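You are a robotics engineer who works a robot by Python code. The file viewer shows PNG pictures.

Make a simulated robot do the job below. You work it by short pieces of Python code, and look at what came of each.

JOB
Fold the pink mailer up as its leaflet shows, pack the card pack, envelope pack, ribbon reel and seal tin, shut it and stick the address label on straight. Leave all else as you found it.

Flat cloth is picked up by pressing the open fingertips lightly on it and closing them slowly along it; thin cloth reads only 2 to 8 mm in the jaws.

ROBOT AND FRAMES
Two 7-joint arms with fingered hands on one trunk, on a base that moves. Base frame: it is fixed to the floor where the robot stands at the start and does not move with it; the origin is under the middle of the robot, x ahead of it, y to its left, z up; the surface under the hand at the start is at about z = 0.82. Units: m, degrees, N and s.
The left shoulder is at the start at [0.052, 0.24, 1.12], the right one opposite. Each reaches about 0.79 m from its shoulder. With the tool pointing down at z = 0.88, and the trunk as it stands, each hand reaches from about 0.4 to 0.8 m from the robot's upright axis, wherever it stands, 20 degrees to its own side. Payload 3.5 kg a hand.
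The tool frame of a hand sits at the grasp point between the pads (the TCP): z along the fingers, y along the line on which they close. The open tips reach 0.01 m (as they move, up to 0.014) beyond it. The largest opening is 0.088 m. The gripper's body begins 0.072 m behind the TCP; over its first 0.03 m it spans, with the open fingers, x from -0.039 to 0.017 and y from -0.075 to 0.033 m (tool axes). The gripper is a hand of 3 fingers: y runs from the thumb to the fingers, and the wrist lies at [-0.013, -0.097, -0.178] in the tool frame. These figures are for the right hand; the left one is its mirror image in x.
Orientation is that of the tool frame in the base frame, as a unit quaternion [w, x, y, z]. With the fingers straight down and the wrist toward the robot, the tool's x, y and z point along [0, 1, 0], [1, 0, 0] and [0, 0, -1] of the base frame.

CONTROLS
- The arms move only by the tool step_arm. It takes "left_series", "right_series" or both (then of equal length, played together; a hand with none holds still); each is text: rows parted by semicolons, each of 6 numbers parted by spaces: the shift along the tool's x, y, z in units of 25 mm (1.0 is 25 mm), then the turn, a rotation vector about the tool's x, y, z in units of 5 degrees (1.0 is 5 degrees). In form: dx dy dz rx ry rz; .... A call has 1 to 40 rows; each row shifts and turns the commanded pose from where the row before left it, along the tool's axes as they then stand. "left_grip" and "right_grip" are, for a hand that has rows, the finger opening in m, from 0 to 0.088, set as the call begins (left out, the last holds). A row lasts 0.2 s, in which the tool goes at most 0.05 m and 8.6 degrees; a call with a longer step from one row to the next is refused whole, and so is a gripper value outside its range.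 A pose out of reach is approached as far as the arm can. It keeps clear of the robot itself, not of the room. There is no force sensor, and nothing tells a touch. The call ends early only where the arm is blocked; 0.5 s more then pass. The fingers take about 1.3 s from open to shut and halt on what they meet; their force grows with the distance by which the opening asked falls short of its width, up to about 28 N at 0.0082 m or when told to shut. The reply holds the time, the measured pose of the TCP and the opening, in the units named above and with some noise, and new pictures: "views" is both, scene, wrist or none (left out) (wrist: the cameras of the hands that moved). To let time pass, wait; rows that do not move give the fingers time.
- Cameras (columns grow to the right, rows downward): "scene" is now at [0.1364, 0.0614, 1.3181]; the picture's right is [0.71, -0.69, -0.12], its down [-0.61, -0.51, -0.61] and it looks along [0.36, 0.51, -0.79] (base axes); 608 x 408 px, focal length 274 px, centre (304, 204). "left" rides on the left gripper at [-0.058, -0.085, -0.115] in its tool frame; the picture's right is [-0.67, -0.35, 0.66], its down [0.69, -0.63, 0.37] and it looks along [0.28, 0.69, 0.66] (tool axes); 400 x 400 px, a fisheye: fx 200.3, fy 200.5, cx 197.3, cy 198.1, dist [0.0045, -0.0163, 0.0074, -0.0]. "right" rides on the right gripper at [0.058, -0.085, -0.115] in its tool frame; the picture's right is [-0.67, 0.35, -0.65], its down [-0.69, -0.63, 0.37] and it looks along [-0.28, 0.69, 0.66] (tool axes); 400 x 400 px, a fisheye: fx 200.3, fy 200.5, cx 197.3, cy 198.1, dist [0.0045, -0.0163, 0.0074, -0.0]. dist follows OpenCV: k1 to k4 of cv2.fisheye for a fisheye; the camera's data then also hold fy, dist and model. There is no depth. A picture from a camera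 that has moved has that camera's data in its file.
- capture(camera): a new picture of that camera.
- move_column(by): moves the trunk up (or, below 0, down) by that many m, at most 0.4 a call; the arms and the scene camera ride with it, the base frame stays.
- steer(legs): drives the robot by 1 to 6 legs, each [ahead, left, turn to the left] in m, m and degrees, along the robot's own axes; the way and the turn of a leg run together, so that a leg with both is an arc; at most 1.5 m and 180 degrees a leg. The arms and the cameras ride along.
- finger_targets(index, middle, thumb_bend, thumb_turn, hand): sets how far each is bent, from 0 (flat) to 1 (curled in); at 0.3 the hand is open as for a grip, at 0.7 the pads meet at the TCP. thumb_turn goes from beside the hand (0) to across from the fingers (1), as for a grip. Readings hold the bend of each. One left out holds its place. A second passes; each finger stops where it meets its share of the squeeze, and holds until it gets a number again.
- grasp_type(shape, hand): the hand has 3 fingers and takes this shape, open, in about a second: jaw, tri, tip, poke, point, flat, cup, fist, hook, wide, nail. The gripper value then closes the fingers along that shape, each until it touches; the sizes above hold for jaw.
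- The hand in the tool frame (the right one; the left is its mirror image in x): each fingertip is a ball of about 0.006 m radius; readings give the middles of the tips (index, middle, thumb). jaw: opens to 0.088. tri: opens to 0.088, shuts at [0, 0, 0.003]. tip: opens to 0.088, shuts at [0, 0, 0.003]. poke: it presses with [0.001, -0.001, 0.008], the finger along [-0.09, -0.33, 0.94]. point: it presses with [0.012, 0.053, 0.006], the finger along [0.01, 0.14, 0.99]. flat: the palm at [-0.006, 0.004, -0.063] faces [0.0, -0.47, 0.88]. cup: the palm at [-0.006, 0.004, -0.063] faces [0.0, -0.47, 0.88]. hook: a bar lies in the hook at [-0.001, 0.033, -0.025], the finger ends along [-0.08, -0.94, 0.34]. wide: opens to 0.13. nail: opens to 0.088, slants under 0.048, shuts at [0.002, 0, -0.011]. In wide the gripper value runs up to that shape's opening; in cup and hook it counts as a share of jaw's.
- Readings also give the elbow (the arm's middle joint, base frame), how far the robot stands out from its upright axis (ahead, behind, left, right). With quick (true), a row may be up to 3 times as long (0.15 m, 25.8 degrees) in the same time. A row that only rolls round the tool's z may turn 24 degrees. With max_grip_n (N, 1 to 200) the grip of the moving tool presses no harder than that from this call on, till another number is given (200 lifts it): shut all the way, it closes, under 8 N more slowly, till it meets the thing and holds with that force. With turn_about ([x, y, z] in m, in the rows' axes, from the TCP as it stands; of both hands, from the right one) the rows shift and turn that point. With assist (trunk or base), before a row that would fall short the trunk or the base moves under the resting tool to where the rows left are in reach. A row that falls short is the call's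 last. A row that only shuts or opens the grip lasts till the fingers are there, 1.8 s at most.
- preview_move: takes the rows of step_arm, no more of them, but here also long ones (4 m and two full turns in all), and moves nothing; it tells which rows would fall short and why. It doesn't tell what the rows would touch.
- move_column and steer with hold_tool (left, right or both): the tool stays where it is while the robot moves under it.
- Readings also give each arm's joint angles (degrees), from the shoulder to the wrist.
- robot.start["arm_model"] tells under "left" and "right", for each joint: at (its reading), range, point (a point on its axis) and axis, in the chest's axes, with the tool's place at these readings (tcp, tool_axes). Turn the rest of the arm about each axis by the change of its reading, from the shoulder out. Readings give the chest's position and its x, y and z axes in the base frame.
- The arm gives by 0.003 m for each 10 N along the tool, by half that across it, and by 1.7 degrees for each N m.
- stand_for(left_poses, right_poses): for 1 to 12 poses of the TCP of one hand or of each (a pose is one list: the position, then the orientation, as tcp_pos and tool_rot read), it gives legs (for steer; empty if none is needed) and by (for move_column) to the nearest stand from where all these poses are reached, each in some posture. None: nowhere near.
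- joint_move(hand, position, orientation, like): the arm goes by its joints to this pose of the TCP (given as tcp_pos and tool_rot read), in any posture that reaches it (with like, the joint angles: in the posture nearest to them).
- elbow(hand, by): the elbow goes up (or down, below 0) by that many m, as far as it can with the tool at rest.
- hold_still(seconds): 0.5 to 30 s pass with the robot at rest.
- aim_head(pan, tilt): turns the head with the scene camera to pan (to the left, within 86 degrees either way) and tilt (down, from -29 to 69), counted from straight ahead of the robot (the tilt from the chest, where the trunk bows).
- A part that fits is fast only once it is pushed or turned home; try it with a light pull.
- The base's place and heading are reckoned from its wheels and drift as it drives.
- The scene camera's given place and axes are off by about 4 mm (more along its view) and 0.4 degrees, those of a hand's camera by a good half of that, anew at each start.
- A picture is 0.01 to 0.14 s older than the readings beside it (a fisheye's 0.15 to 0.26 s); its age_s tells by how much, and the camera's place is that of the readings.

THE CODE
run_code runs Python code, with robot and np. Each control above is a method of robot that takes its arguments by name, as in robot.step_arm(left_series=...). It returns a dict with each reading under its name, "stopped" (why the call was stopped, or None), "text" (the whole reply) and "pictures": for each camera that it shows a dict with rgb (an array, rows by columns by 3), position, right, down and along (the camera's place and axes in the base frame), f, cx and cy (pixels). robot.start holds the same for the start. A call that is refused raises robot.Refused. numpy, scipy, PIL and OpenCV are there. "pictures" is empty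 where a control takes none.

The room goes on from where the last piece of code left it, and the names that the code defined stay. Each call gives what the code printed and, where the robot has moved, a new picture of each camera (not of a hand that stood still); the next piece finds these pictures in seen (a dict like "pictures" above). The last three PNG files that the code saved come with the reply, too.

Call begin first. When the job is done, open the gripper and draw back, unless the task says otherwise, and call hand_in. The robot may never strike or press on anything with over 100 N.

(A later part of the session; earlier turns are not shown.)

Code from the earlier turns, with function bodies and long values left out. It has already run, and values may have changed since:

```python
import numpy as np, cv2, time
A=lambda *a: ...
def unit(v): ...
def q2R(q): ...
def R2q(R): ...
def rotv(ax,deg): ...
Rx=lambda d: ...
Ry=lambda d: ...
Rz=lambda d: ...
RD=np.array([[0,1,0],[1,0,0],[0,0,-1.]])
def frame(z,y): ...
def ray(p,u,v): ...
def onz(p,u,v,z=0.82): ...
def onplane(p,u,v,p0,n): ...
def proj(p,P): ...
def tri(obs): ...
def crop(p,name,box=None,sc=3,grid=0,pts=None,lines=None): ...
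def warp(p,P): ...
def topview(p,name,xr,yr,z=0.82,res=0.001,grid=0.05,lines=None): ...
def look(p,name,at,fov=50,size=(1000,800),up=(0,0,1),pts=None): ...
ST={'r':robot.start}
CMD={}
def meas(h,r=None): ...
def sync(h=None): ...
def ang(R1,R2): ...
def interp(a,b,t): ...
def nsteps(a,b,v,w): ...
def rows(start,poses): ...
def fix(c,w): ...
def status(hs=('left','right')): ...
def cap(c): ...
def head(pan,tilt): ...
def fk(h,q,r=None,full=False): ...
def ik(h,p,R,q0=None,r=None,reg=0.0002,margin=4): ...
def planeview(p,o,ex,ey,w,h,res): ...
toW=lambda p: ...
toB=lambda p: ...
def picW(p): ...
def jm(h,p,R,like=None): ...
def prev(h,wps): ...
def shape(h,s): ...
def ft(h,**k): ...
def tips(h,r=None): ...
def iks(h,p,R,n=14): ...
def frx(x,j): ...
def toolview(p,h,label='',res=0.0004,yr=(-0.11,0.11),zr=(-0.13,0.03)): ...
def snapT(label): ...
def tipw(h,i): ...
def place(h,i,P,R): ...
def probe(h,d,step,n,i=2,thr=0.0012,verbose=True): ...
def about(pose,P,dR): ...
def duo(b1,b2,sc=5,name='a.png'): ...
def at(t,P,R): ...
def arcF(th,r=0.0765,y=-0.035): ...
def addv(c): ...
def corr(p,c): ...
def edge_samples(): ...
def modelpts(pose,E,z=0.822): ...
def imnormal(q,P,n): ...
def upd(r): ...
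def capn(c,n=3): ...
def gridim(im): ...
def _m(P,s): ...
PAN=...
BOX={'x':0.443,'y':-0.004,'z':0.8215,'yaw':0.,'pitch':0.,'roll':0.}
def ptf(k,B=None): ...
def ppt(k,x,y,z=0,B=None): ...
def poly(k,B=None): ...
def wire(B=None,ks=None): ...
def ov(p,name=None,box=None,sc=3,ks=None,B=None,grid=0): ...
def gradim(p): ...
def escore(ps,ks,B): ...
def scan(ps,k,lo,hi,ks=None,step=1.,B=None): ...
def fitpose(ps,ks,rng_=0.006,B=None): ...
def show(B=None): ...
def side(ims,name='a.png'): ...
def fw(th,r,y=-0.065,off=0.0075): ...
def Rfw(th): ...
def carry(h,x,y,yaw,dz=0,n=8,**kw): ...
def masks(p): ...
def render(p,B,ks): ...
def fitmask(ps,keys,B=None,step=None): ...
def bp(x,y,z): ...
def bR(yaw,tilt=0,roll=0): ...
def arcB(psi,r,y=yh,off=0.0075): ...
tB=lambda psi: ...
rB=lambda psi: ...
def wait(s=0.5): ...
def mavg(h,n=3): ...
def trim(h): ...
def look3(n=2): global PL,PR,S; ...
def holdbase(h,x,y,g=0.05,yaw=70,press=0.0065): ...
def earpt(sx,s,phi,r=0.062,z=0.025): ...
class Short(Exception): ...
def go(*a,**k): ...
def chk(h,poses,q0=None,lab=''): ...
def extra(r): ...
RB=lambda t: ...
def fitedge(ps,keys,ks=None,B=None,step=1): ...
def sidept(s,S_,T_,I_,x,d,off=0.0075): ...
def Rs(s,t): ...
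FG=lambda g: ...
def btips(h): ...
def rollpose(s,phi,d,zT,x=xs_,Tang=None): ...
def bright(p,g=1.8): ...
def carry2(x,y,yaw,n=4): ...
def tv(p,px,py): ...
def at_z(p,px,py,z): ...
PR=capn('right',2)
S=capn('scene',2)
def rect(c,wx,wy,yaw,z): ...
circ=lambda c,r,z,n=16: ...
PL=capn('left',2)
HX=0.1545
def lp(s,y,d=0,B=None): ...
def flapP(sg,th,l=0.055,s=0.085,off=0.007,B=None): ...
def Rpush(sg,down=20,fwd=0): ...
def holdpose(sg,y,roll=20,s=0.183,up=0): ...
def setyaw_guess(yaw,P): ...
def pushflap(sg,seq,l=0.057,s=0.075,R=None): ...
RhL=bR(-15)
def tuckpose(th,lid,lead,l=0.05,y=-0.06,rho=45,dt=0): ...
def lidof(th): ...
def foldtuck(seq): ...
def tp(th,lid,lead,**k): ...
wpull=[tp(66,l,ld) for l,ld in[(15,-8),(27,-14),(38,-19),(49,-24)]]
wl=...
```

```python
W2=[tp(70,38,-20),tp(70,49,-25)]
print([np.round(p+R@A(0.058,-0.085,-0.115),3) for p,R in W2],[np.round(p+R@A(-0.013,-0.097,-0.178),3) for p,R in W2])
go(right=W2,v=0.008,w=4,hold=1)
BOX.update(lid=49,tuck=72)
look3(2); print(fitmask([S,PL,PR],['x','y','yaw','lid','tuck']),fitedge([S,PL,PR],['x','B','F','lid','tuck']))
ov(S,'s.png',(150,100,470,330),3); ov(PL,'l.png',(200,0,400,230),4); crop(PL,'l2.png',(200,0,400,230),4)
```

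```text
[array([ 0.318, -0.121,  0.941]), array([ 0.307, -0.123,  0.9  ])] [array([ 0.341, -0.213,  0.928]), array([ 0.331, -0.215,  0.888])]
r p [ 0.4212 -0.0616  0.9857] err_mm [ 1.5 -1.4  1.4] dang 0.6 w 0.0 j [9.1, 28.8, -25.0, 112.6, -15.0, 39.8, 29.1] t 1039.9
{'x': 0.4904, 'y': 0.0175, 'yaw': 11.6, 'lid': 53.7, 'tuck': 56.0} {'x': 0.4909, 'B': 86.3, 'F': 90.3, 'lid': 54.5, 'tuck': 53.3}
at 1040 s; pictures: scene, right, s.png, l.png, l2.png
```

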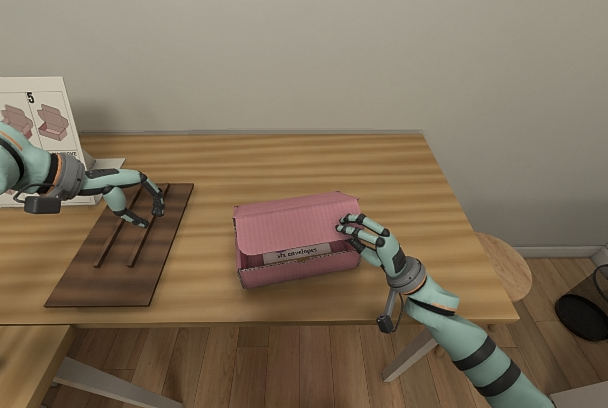

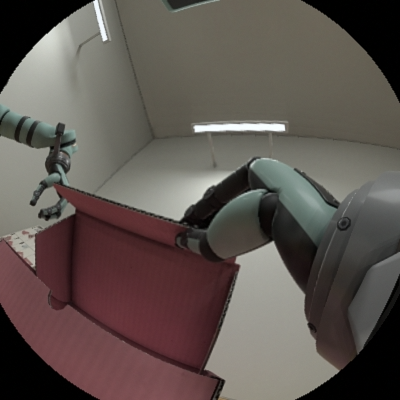

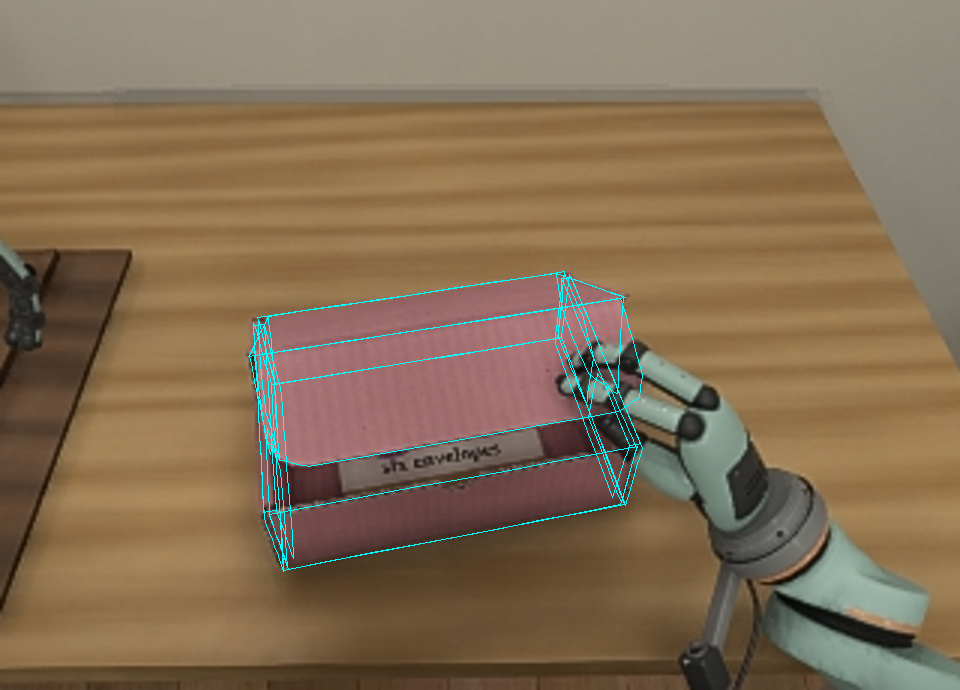

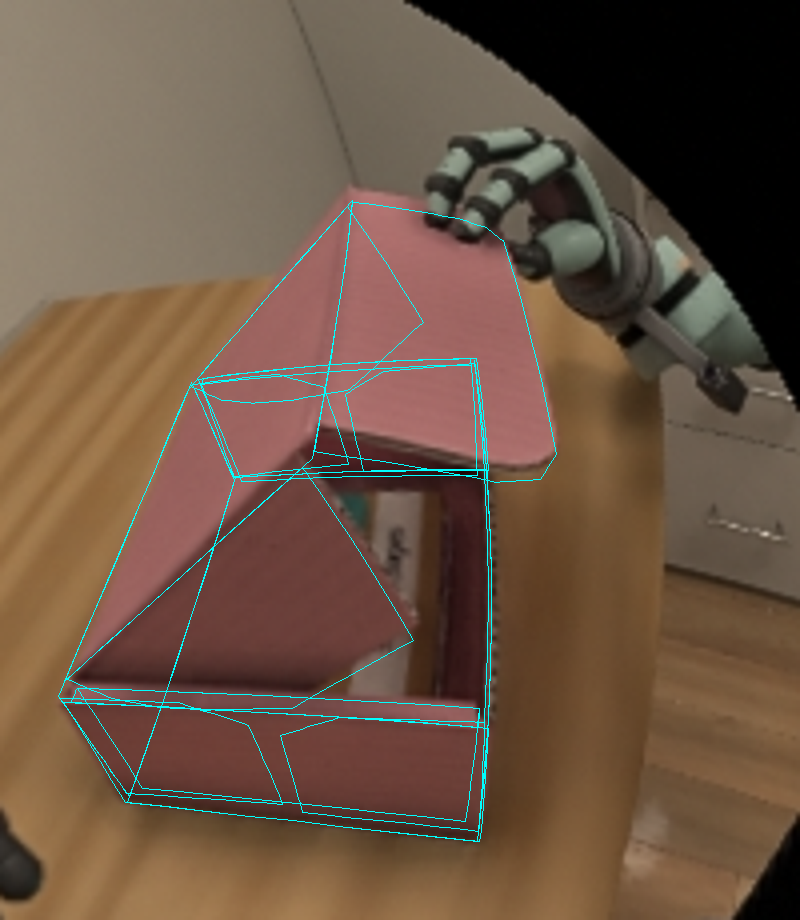

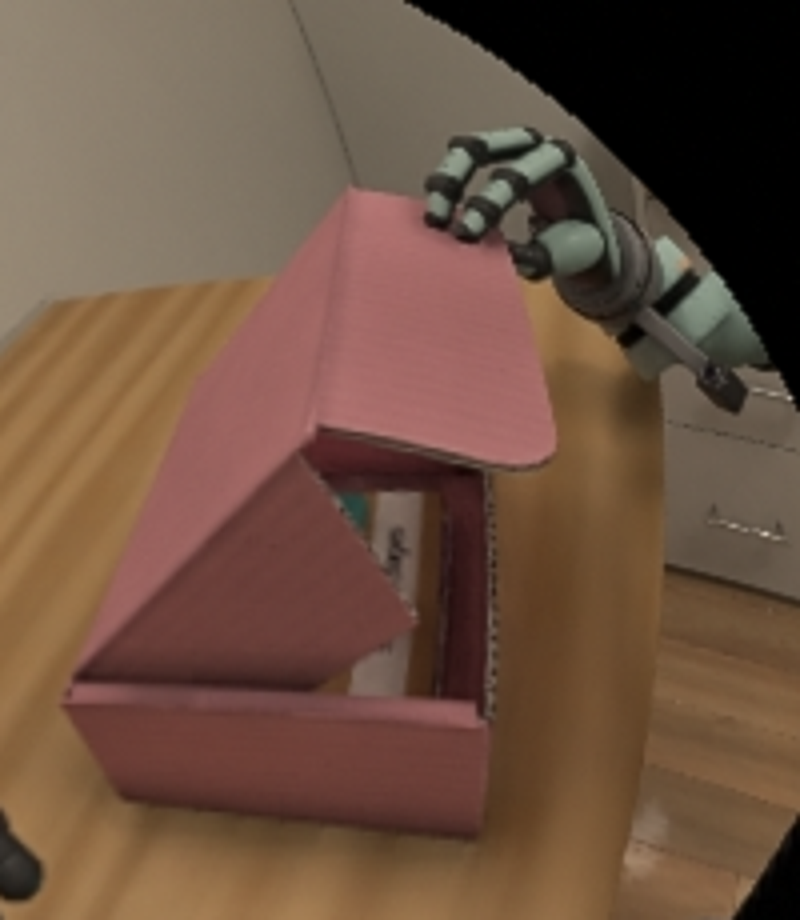

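```python
from scipy.optimize import least_squares
def ptfit(obs,keys,B=None):
    B=B or BOX
    def f(z):
        C=dict(B); C.update(zip(keys,z)); r=[]
        for pic,k,xyz,uv in obs: r+=list(np.array(proj(pic,ppt(k,*xyz,C))).ravel()[:2]-np.array(uv))
        return r
    s=least_squares(f,[B[k] for k in keys],x_scale=[0.001 if k in 'xyz' else 1 for k in keys],diff_step=1e-4)
    B.update(zip(keys,map(float,s.x))); print({k:round(B[k],4) for k in keys},np.round(s.fun,1))
c=lambda u,v:(200+u/4,v/4)
print(list(PAN))
obs=[(PL,'lid',(HX+0.154,0.110,0),c(315,430)),(PL,'lid',(HX+0.154,-0.110,0),c(350,191)),(PL,'lid',(HX,0.110,0),c(77,679)),
     (PL,'DL',(HX+0.127,0.176,0),c(418,620)),(PL,'SL',(-0.0795,0.1207,0),c(480,835)),(PL,'SL',(0.0795,0.1207,0),c(125,797)),
     (PL,'SL',(-0.0795,0.1957,0),c(487,724)),(PL,'tuck',(HX+0.154+0.066,0.093,0),c(552,455))]
ptfit(obs,['x','y','yaw','lid','tuck','B'])
ov(PR,'r.png',(0,150,260,400),4); ov(S,'s.png',(200,160,420,320),5); crop(PR,'r2.png',(0,150,260,400),4)
```

```text
['base', 'F', 'B', 'lid', 'tuck', 'eFL', 'eBL', 'SL', 'TL', 'IL', 'DL', 'eFR', 'eBR', 'SR', 'TR', 'IR', 'DR']
{'x': 0.4906, 'y': 0.0156, 'yaw': 11.7385, 'lid': 48.4945, 'tuck': 57.7016, 'B': 89.8789} [-0.8  1.5 -0.1 -0.9 -0.3 -0.6  1.8  0.1 -0.5  0.2  0.8  0.2 -0.1 -0.8 -0.5 -0.2]
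at 1040 s; pictures: r.png, s.png, r2.png
```

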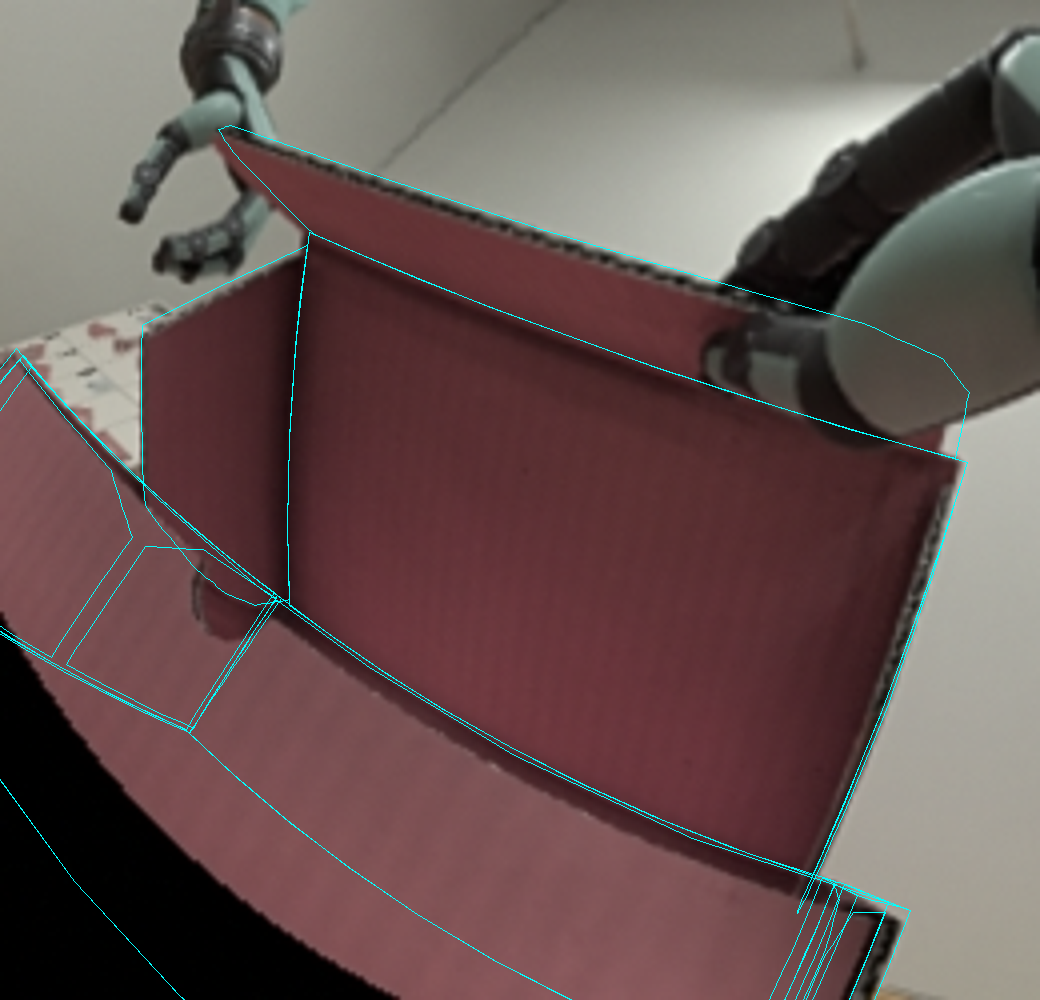

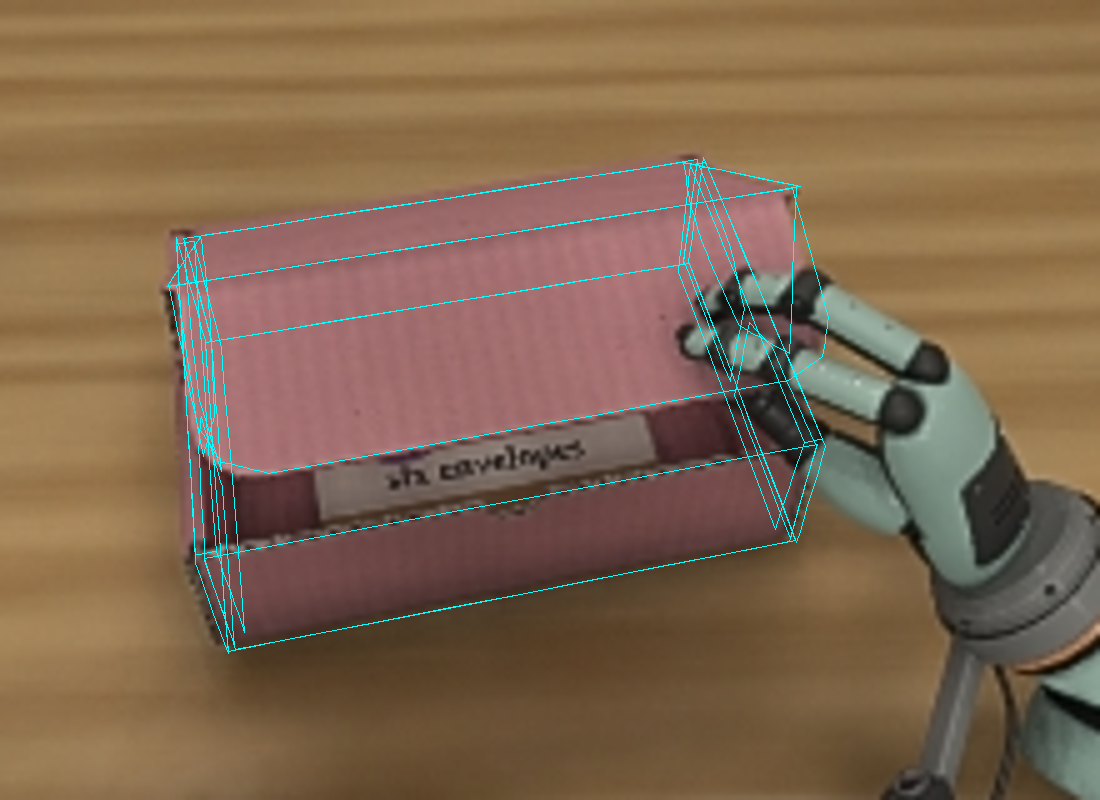

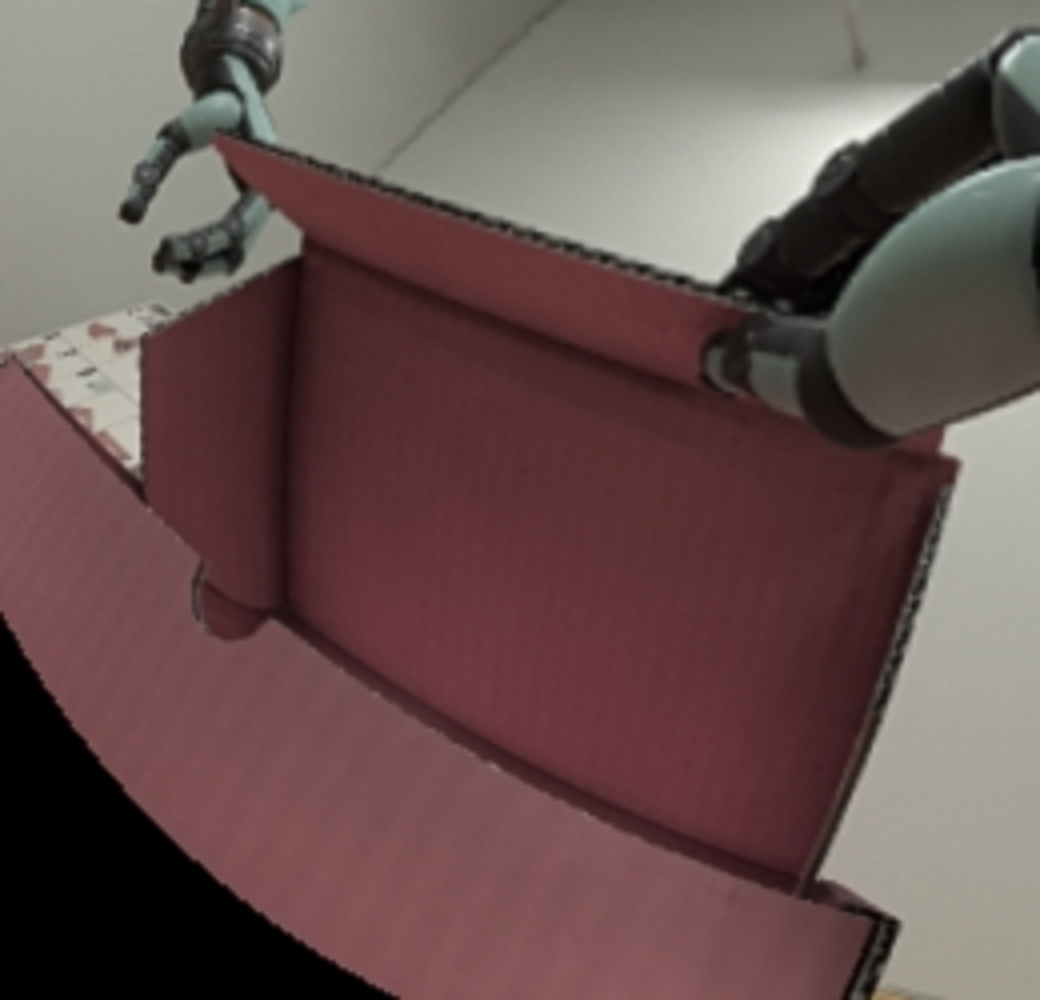

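```python
from scipy.optimize import brentq
def cage(lid,th,s=0.12,y=0.0,gap=0.0,g=0.05,rho=30,lift=0.0):
    B=dict(BOX); B.update(lid=lid,tuck=th)
    F=ppt('lid',HX+s,y,-0.007-lift,B)
    Tf=lambda l: ppt('tuck',HX+0.154+l,y,-0.007-gap,B)
    l=brentq(lambda l: np.linalg.norm(Tf(l)-F)-(g+0.012),0.0,0.12)
    T=Tf(l); u=Rz(-BOX['yaw'])@(F-T); pit=np.degrees(np.arctan2(u[2],u[0]))
    R=Rz(BOX['yaw'])@Ry(-pit)@Rx(-rho)@RD
    cage.l=l; cage.pit=pit
    return at(A(0,0,0.003),(F+T)/2,R)
for rho in (20,35):
    Wc=[]
    for lid,th,gap in[(48.5,58,0.006),(55,60,0.005),(60,60,0.003),(60,80,0),(60,105,0),(67,104,0)]:
        Wc.append(cage(lid,th,gap=gap,rho=rho)); print(lid,th,round(cage.l,3),round(cage.pit))
    chk('left',Wc,lab='rho%d'%rho)
Rs_=Rz(BOX['yaw'])@Ry(-5)@Rz(85)@RD
chk('right',[(bp(0.098,-0.025,0.05),Rs_)],q0=[60,45,-50,90,80,-60,20])
print(ST['r']['chest'] if 'chest' in ST['r'] else [k for k in ST['r']])
```

```text
48.5 58 0.025 -22
55 60 0.026 -13
60 60 0.027 -6
60 80 0.035 11
60 105 0.048 33
67 104 0.047 39
rho20 [ 89.  47. -66. 112. 103. -95. 135.] err 0.0000 wrist [0.41 0.08 1.18]
rho20 [ 88.  46. -69. 119.  91. -97. 143.] err 0.0000 wrist [0.38 0.07 1.16]
rho20 [  87.   45.  -72.  124.   83. -101.  150.] err 0.0000 wrist [0.35 0.06 1.14]
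rho20 [  86.   41.  -79.  130.   68. -115.  162.] err 0.0000 wrist [0.3  0.05 1.1 ]
rho20 [  77.   34.  -86.  131.   46. -135.  168.] err 0.0000 wrist [0.26 0.04 1.03]
rho20 [  72.   32.  -90.  129.   37. -138.  168.] err 0.0000 wrist [0.25 0.04 1.  ]
48.5 58 0.025 -22
55 60 0.026 -13
60 60 0.027 -6
60 80 0.035 11
60 105 0.048 33
67 104 0.047 39
rho35 [ 70.  46. -49. 119.  91. -96. 139.] err 0.0000 wrist [0.4  0.11 1.16]
rho35 [ 67.  45. -51. 125.  78. -98. 143.] err 0.0000 wrist [0.36 0.11 1.14]
rho35 [  64.   44.  -54.  130.   68. -100.  145.] err 0.0000 wrist [0.34 0.1  1.12]
rho35 [  61.   42.  -61.  134.   46. -104.  146.] err 0.0000 wrist [0.3  0.09 1.08]
rho35 [  60.   41.  -76.  134.   14. -105.  148.] err 0.0000 wrist [0.27 0.09 1.01]
rho35 [  58.   40.  -82.  131.    4. -105.  150.] err 0.0000 wrist [0.26 0.08 0.98]
 [ 79.  22. -57.  49. 121. -78. -44.] err 0.0000 wrist [ 0.6  -0.09  1.05]
['stopped', 'text', 'clock', 'left_tcp_pos', 'left_tool_rot', 'left_width', 'left_shape', 'left_bend', 'left_fingertips', 'left_joint angles', 'left_elbow', 'right_tcp_pos', 'right_tool_rot', 'right_width', 'right_shape', 'right_bend', 'right_fingertips', 'right_joint angles', 'right_elbow', "right joints allow a turn about the tool's z of", 'trunk travel left (down, up)', 'robot x, y, heading', 'stands out', 'chest position', 'chest axes', 'head pan, tilt', 'pictures', 'W']
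at 1040 s; pictures: none, as the robot has not moved
```

```python
CK=dict(s=0.124,rho=40,y=-0.005)
c0=cage(48.5,58,gap=0.006,lift=0.001,**CK)
wl=[(A(0.44,0.20,1.04),Rz(-5)@Ry(10)@Rx(-30)@RD),(c0[0]+A(0,0.05,0.045),c0[1]),(c0[0]+A(0,0.01,0.02),c0[1])]
if prev('left',wl+[c0]):
    go(left=wl,lg=0.05,v=0.025,w=6); trim('left')
    look3(1); ov(PL,'l.png',None,2.5)
    go(left=c0,v=0.005,hold=1)
    print(btips('left'))
    look3(1); ov(PL,'l2.png',None,2.5); ov(S,'s.png',(200,130,420,320),5)
```

```text
every row is in reach
l p [0.4555 0.0154 1.0144] err_mm [ 0.4  0.3 -1.7] dang 0.4 w 0.0478 j [66.2, 46.2, -43.3, 124.6, 85.4, -96.9, 141.2] t 1043.6
trim left [ 0.4  0.3 -1.7] 0.39
l p [0.4556 0.006  0.9991] err_mm [0.5 0.9 3. ] dang 0.5 w 0.0477 j [65.0, 44.0, -45.3, 123.9, 81.4, -96.4, 141.9] t 1045.7
[[-0.0078 -0.0075  0.1697]
 [-0.009   0.0023  0.1618]
 [-0.0669 -0.0048  0.1846]]
at 1046 s; pictures: scene, right, left, l.png, l2.png, s.png
```

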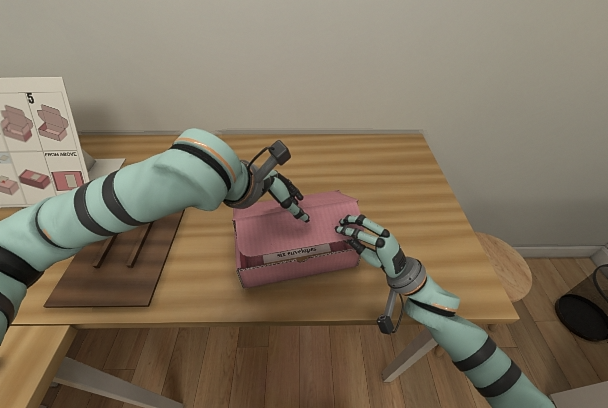

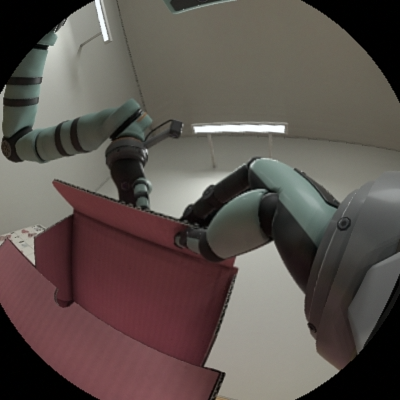

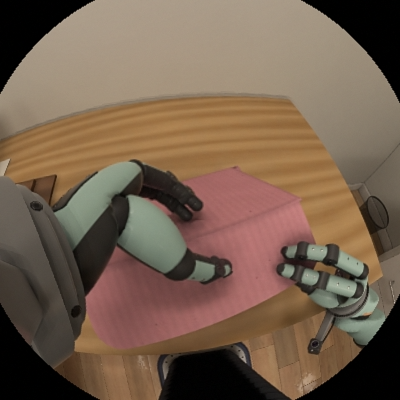

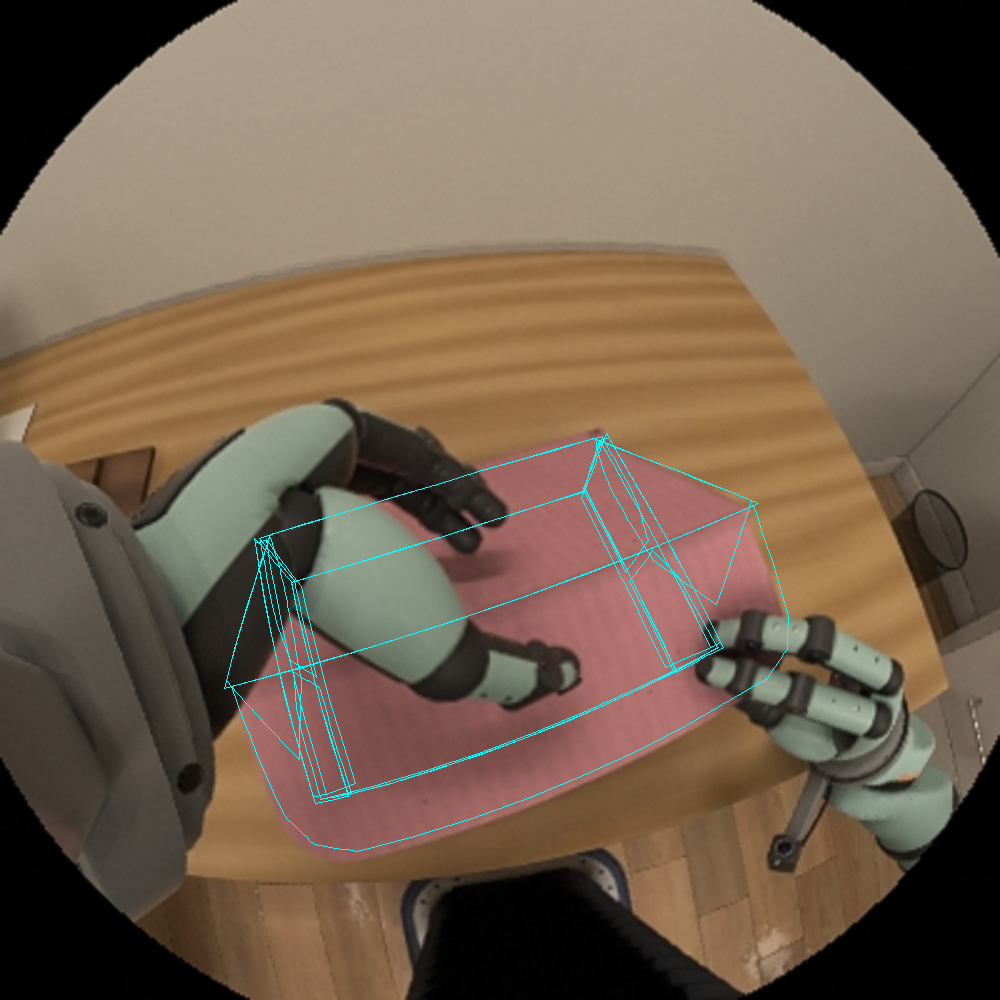

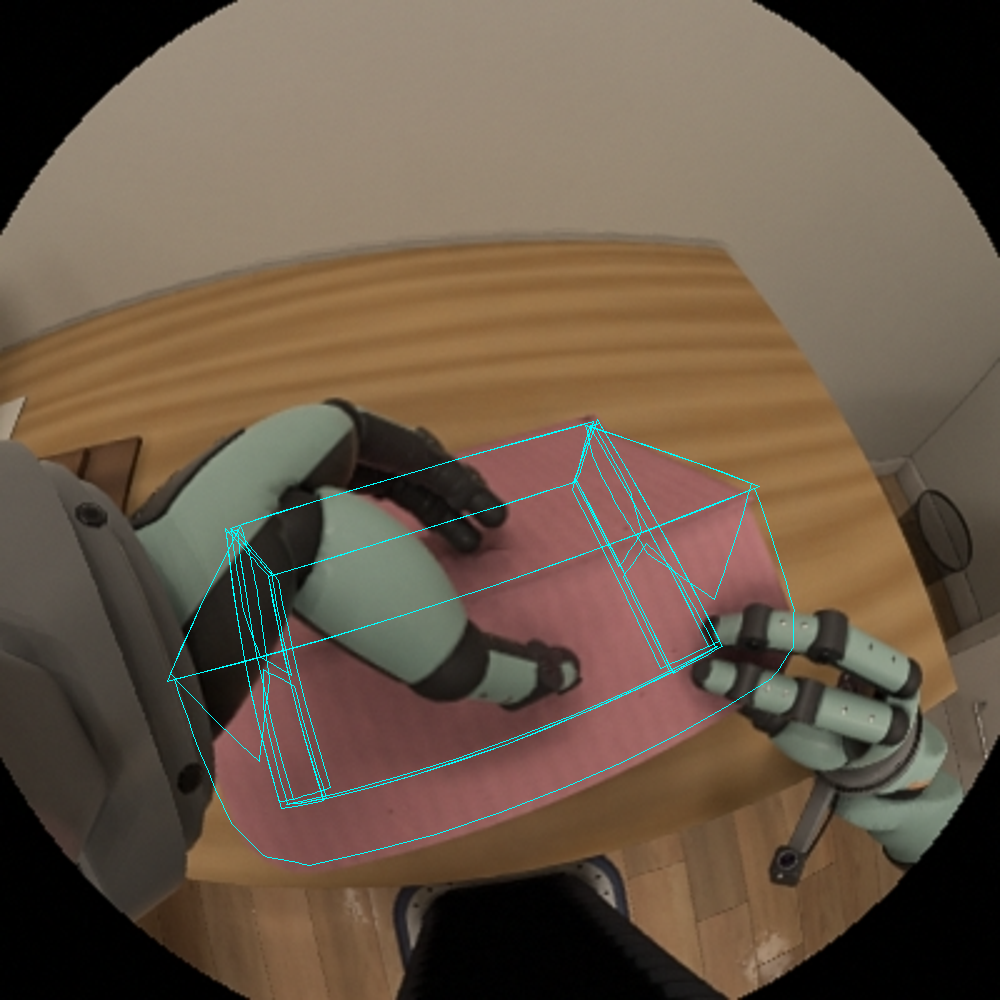

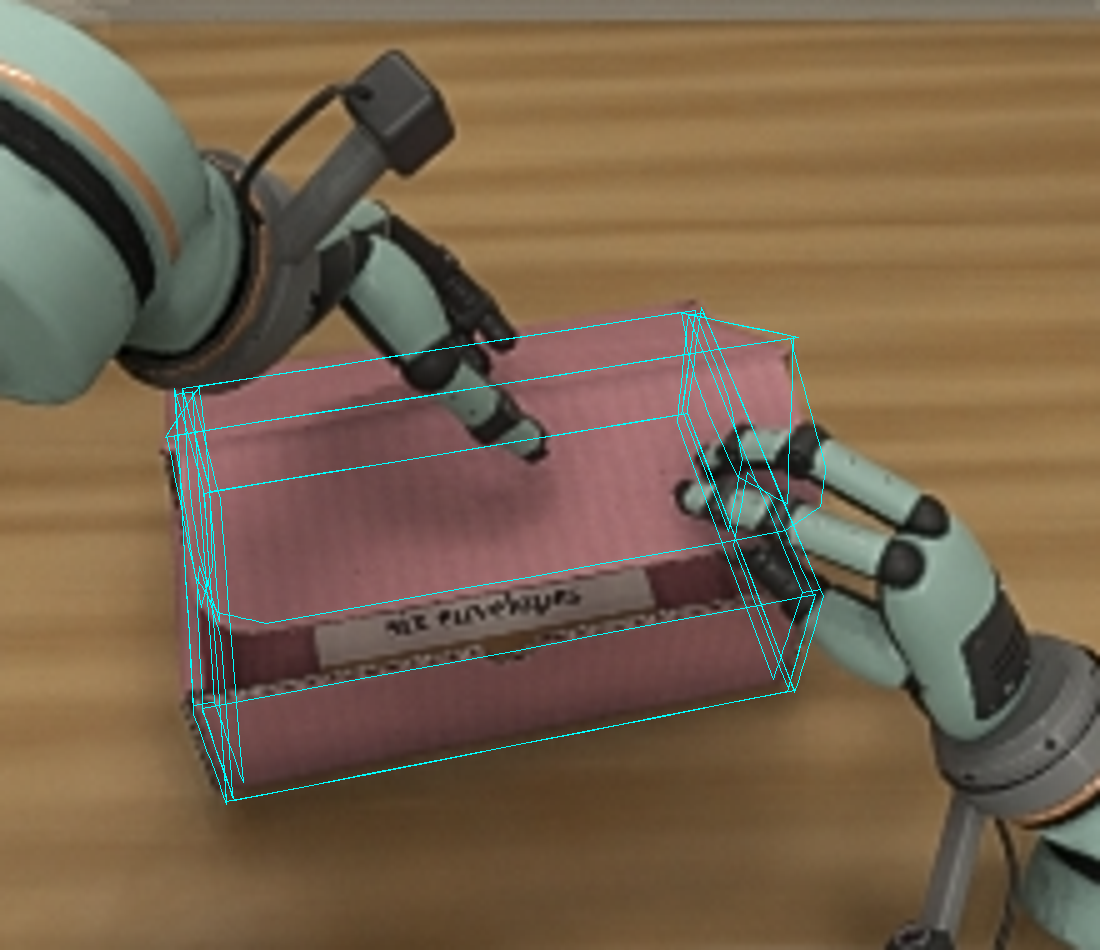

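```python
go(right=(None,None),rg=0.03,hold=4)
p,R=CMD['right']
wr=[(p-0.045*R[:,2]+A(0,-0.01,0.003),R),(p+A(-0.03,-0.12,0.03),R),(A(0.48,-0.25,1.0),Rz(60)@Ry(-25)@RD)]
if prev('right',wr): go(right=wr,v=0.015,w=7)
look3(2)
BOX.update(lid=50,tuck=62)
print(fitedge([S,PL,PR],['x','y','yaw','lid','tuck'],ks=['lid','tuck','F','SR','DR']))
ov(PR,'r.png',None,2.5); ov(S,'s.png',(200,130,420,320),5)
```

```text
r p [ 0.421  -0.061   0.9834] err_mm [ 1.3 -0.8 -0.9] dang 0.2 w 0.0303 j [8.9, 28.9, -25.1, 112.9, -14.9, 39.2, 29.3] t 1048.2
every row is in reach
r p [ 0.4817 -0.2534  0.9983] err_mm [ 1.7 -3.4 -1.7] dang 0.5 w 0.0306 j [55.9, 94.9, -55.8, 111.6, -39.3, 35.3, 104.9] t 1053.2
{'x': 0.4925, 'y': 0.0172, 'yaw': 11.6, 'lid': 51.3, 'tuck': 56.7}
at 1053 s; pictures: scene, right, r.png, s.png
```

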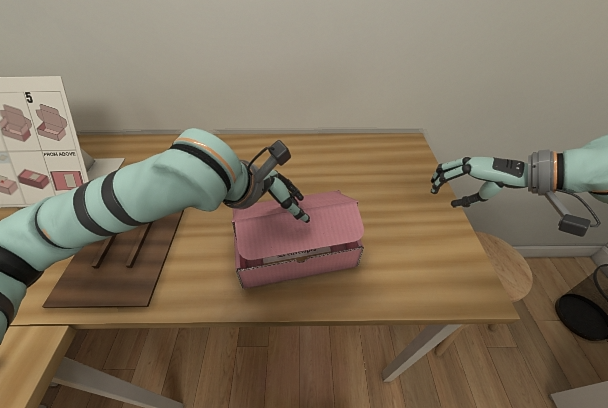

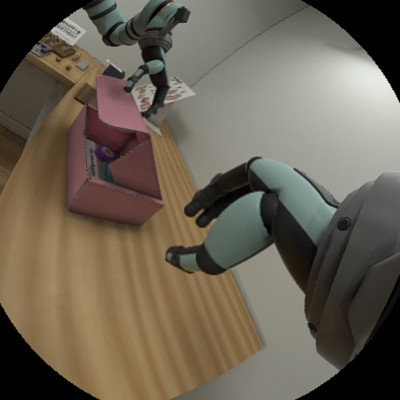

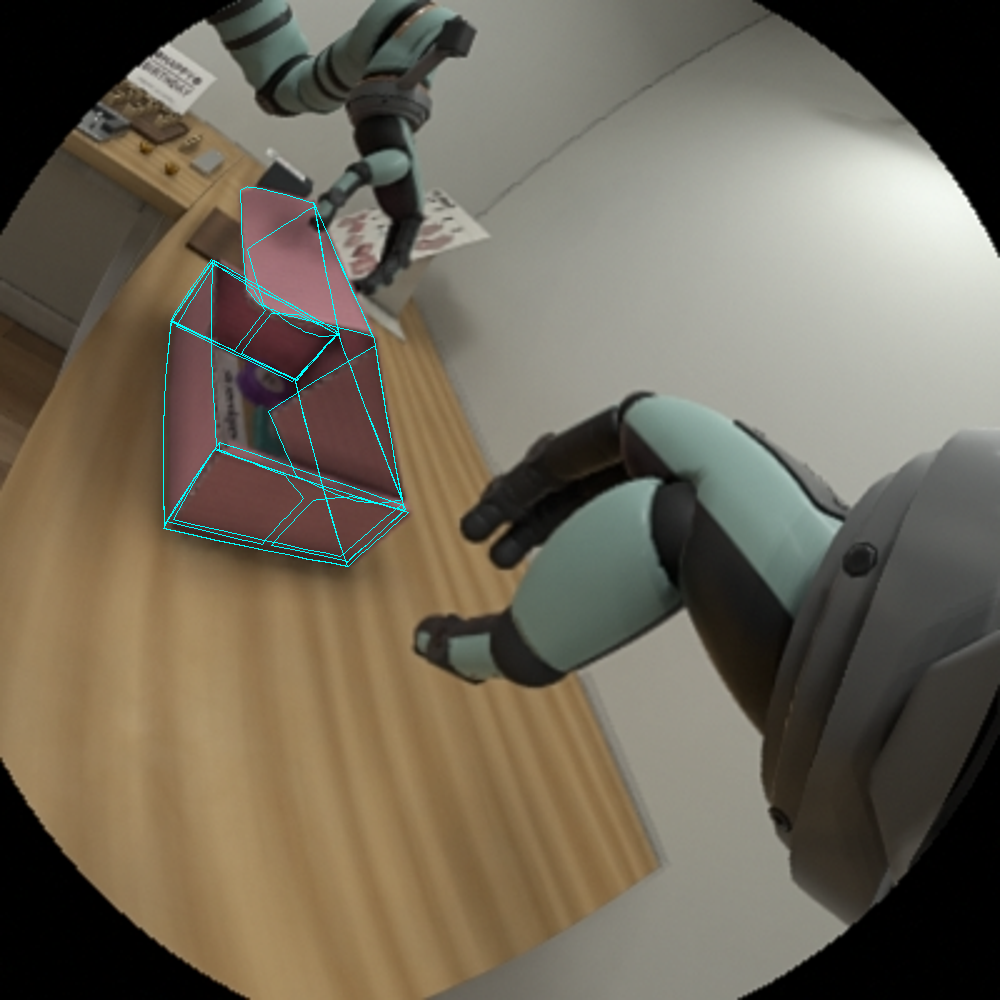

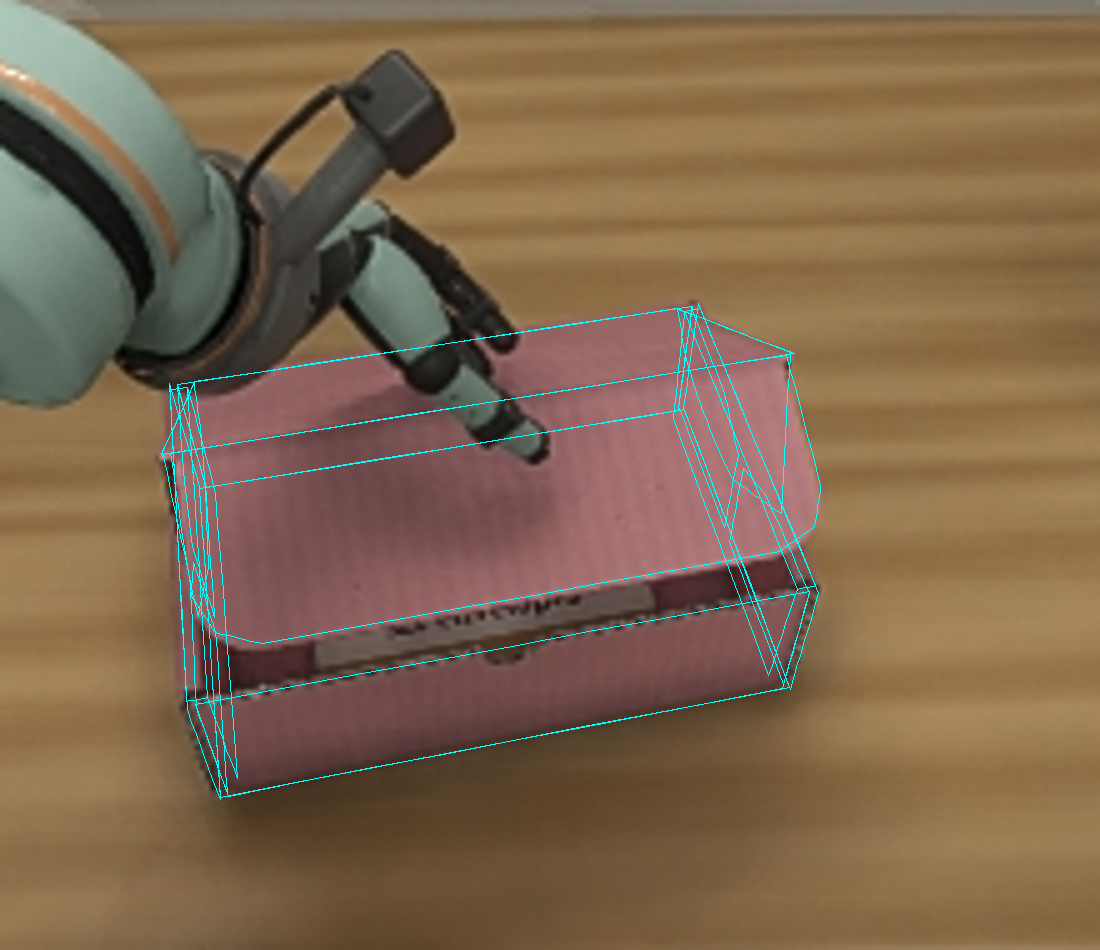

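```python
go(left=[cage(55,57,gap=0.005,lift=0.004,**CK),cage(60,57,gap=0.004,lift=0.004,**CK)],v=0.004,w=3,hold=1)
BOX.update(lid=60); look3(2)
print(fitedge([S,PL,PR],['x','y','yaw','lid','tuck'],ks=['lid','tuck','F','SR','DR']))
ov(PR,'r.png',(40,50,200,250),5)
Rs_=Rz(BOX['yaw'])@Ry(-4)@Rz(88)@RD
wr=[(bp(0.09,-0.20,0.17),Rs_),(bp(0.115,-0.03,0.14),Rs_),(bp(0.112,-0.03,0.05),Rs_)]
print(prev('right',wr)); chk('right',wr)
```

```text
l p [0.4431 0.0038 0.9733] err_mm [2.  0.3 1.7] dang 0.3 w 0.0496 j [59.3, 42.1, -51.0, 132.6, 59.7, -99.4, 144.1] t 1055.3
{'x': 0.4921, 'y': 0.0172, 'yaw': 11.6, 'lid': 60.8, 'tuck': 56.9}
every row is in reach
True
 [ 97.  44. -85.  46. -69.  92.  67.] err 0.0000 wrist [ 0.64 -0.26  1.17]
 [ 99.  23. -84.  39. -69.  80.  82.] err 0.0000 wrist [ 0.63 -0.09  1.14]
 [ 90.  18. -84.  32. -69.  75.  77.] err 0.0000 wrist [ 0.62 -0.09  1.05]
at 1055 s; pictures: scene, left, r.png
```

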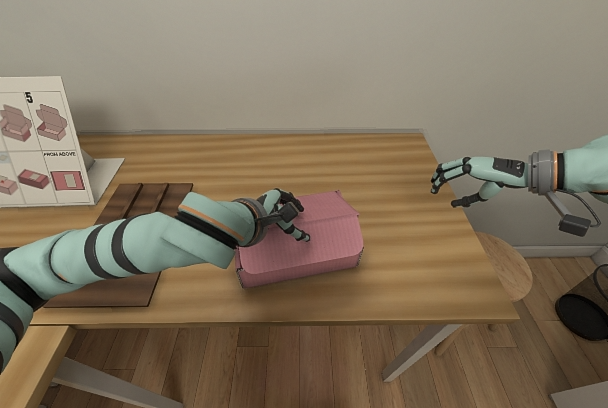

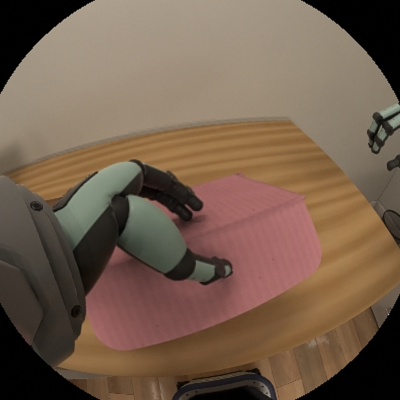

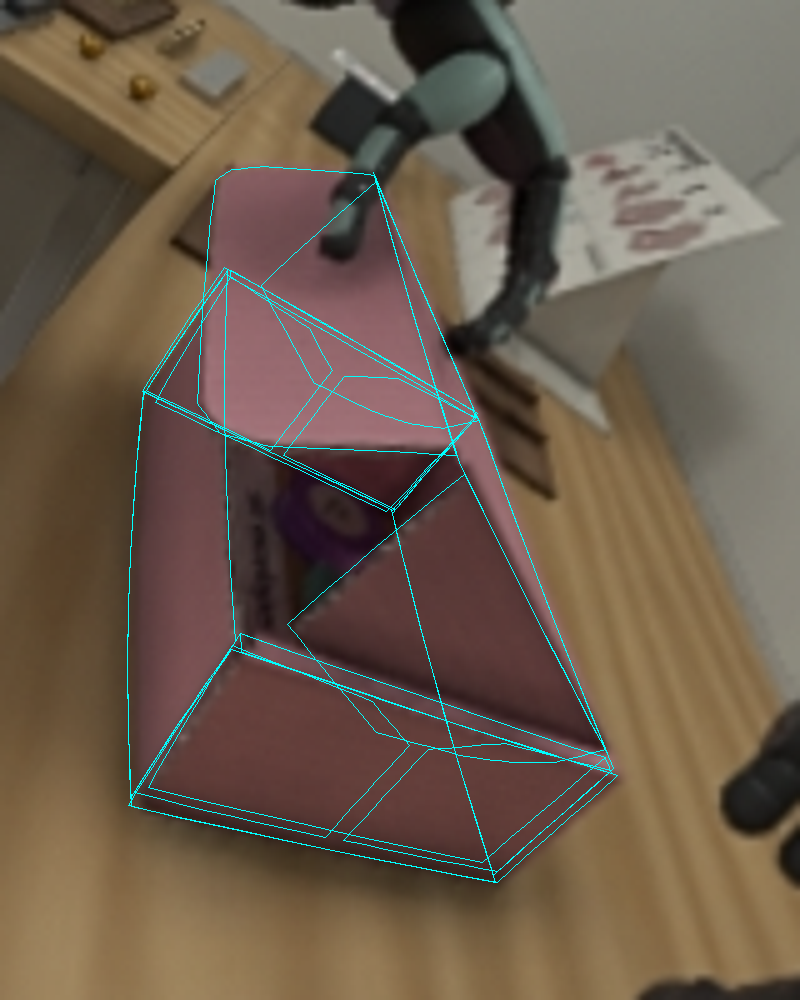

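```python
Rs_=Rz(BOX['yaw'])@Ry(-4)@Rz(85)@RD
wr=[(bp(0.08,-0.21,0.16),Rs_),(bp(0.112,-0.03,0.13),Rs_),(bp(0.110,-0.03,0.052),Rs_)]
if prev('right',wr):
    go(right=wr,rg=0.085,v=0.02,w=6); trim('right')
    print(btips('right'))
    look3(1); ov(PR,'r.png',None,2.5)
    go(right=(bp(0.097,-0.03,0.052),Rs_),v=0.003,hold=1)
    print(btips('right'))
    look3(2); ov(PR,'r2.png',None,2.5); ov(PL,'l.png',None,2.5)
```

```text
every row is in reach
r p [0.6062 0.0092 0.8753] err_mm [ 0.4 -0.7  1.8] dang 0.2 w 0.0813 j [88.0, 22.9, -77.8, 42.5, -76.6, 71.1, 87.1] t 1060.9
trim right [ 0.4 -0.7  1.8] 0.2
[[ 0.1103  0.0153  0.0458]
 [ 0.125   0.0157  0.0462]
 [ 0.1071 -0.0807  0.0485]]
r p [0.5927 0.0056 0.8722] err_mm [-0.4 -1.7 -1.3] dang 0.2 w 0.0813 j [86.9, 26.9, -78.1, 51.5, -77.7, 67.4, 92.8] t 1062.8
[[ 0.0954  0.0154  0.0471]
 [ 0.1101  0.0158  0.0475]
 [ 0.0936 -0.0807  0.0495]]
at 1063 s; pictures: scene, right, r.png, r2.png, l.png
```

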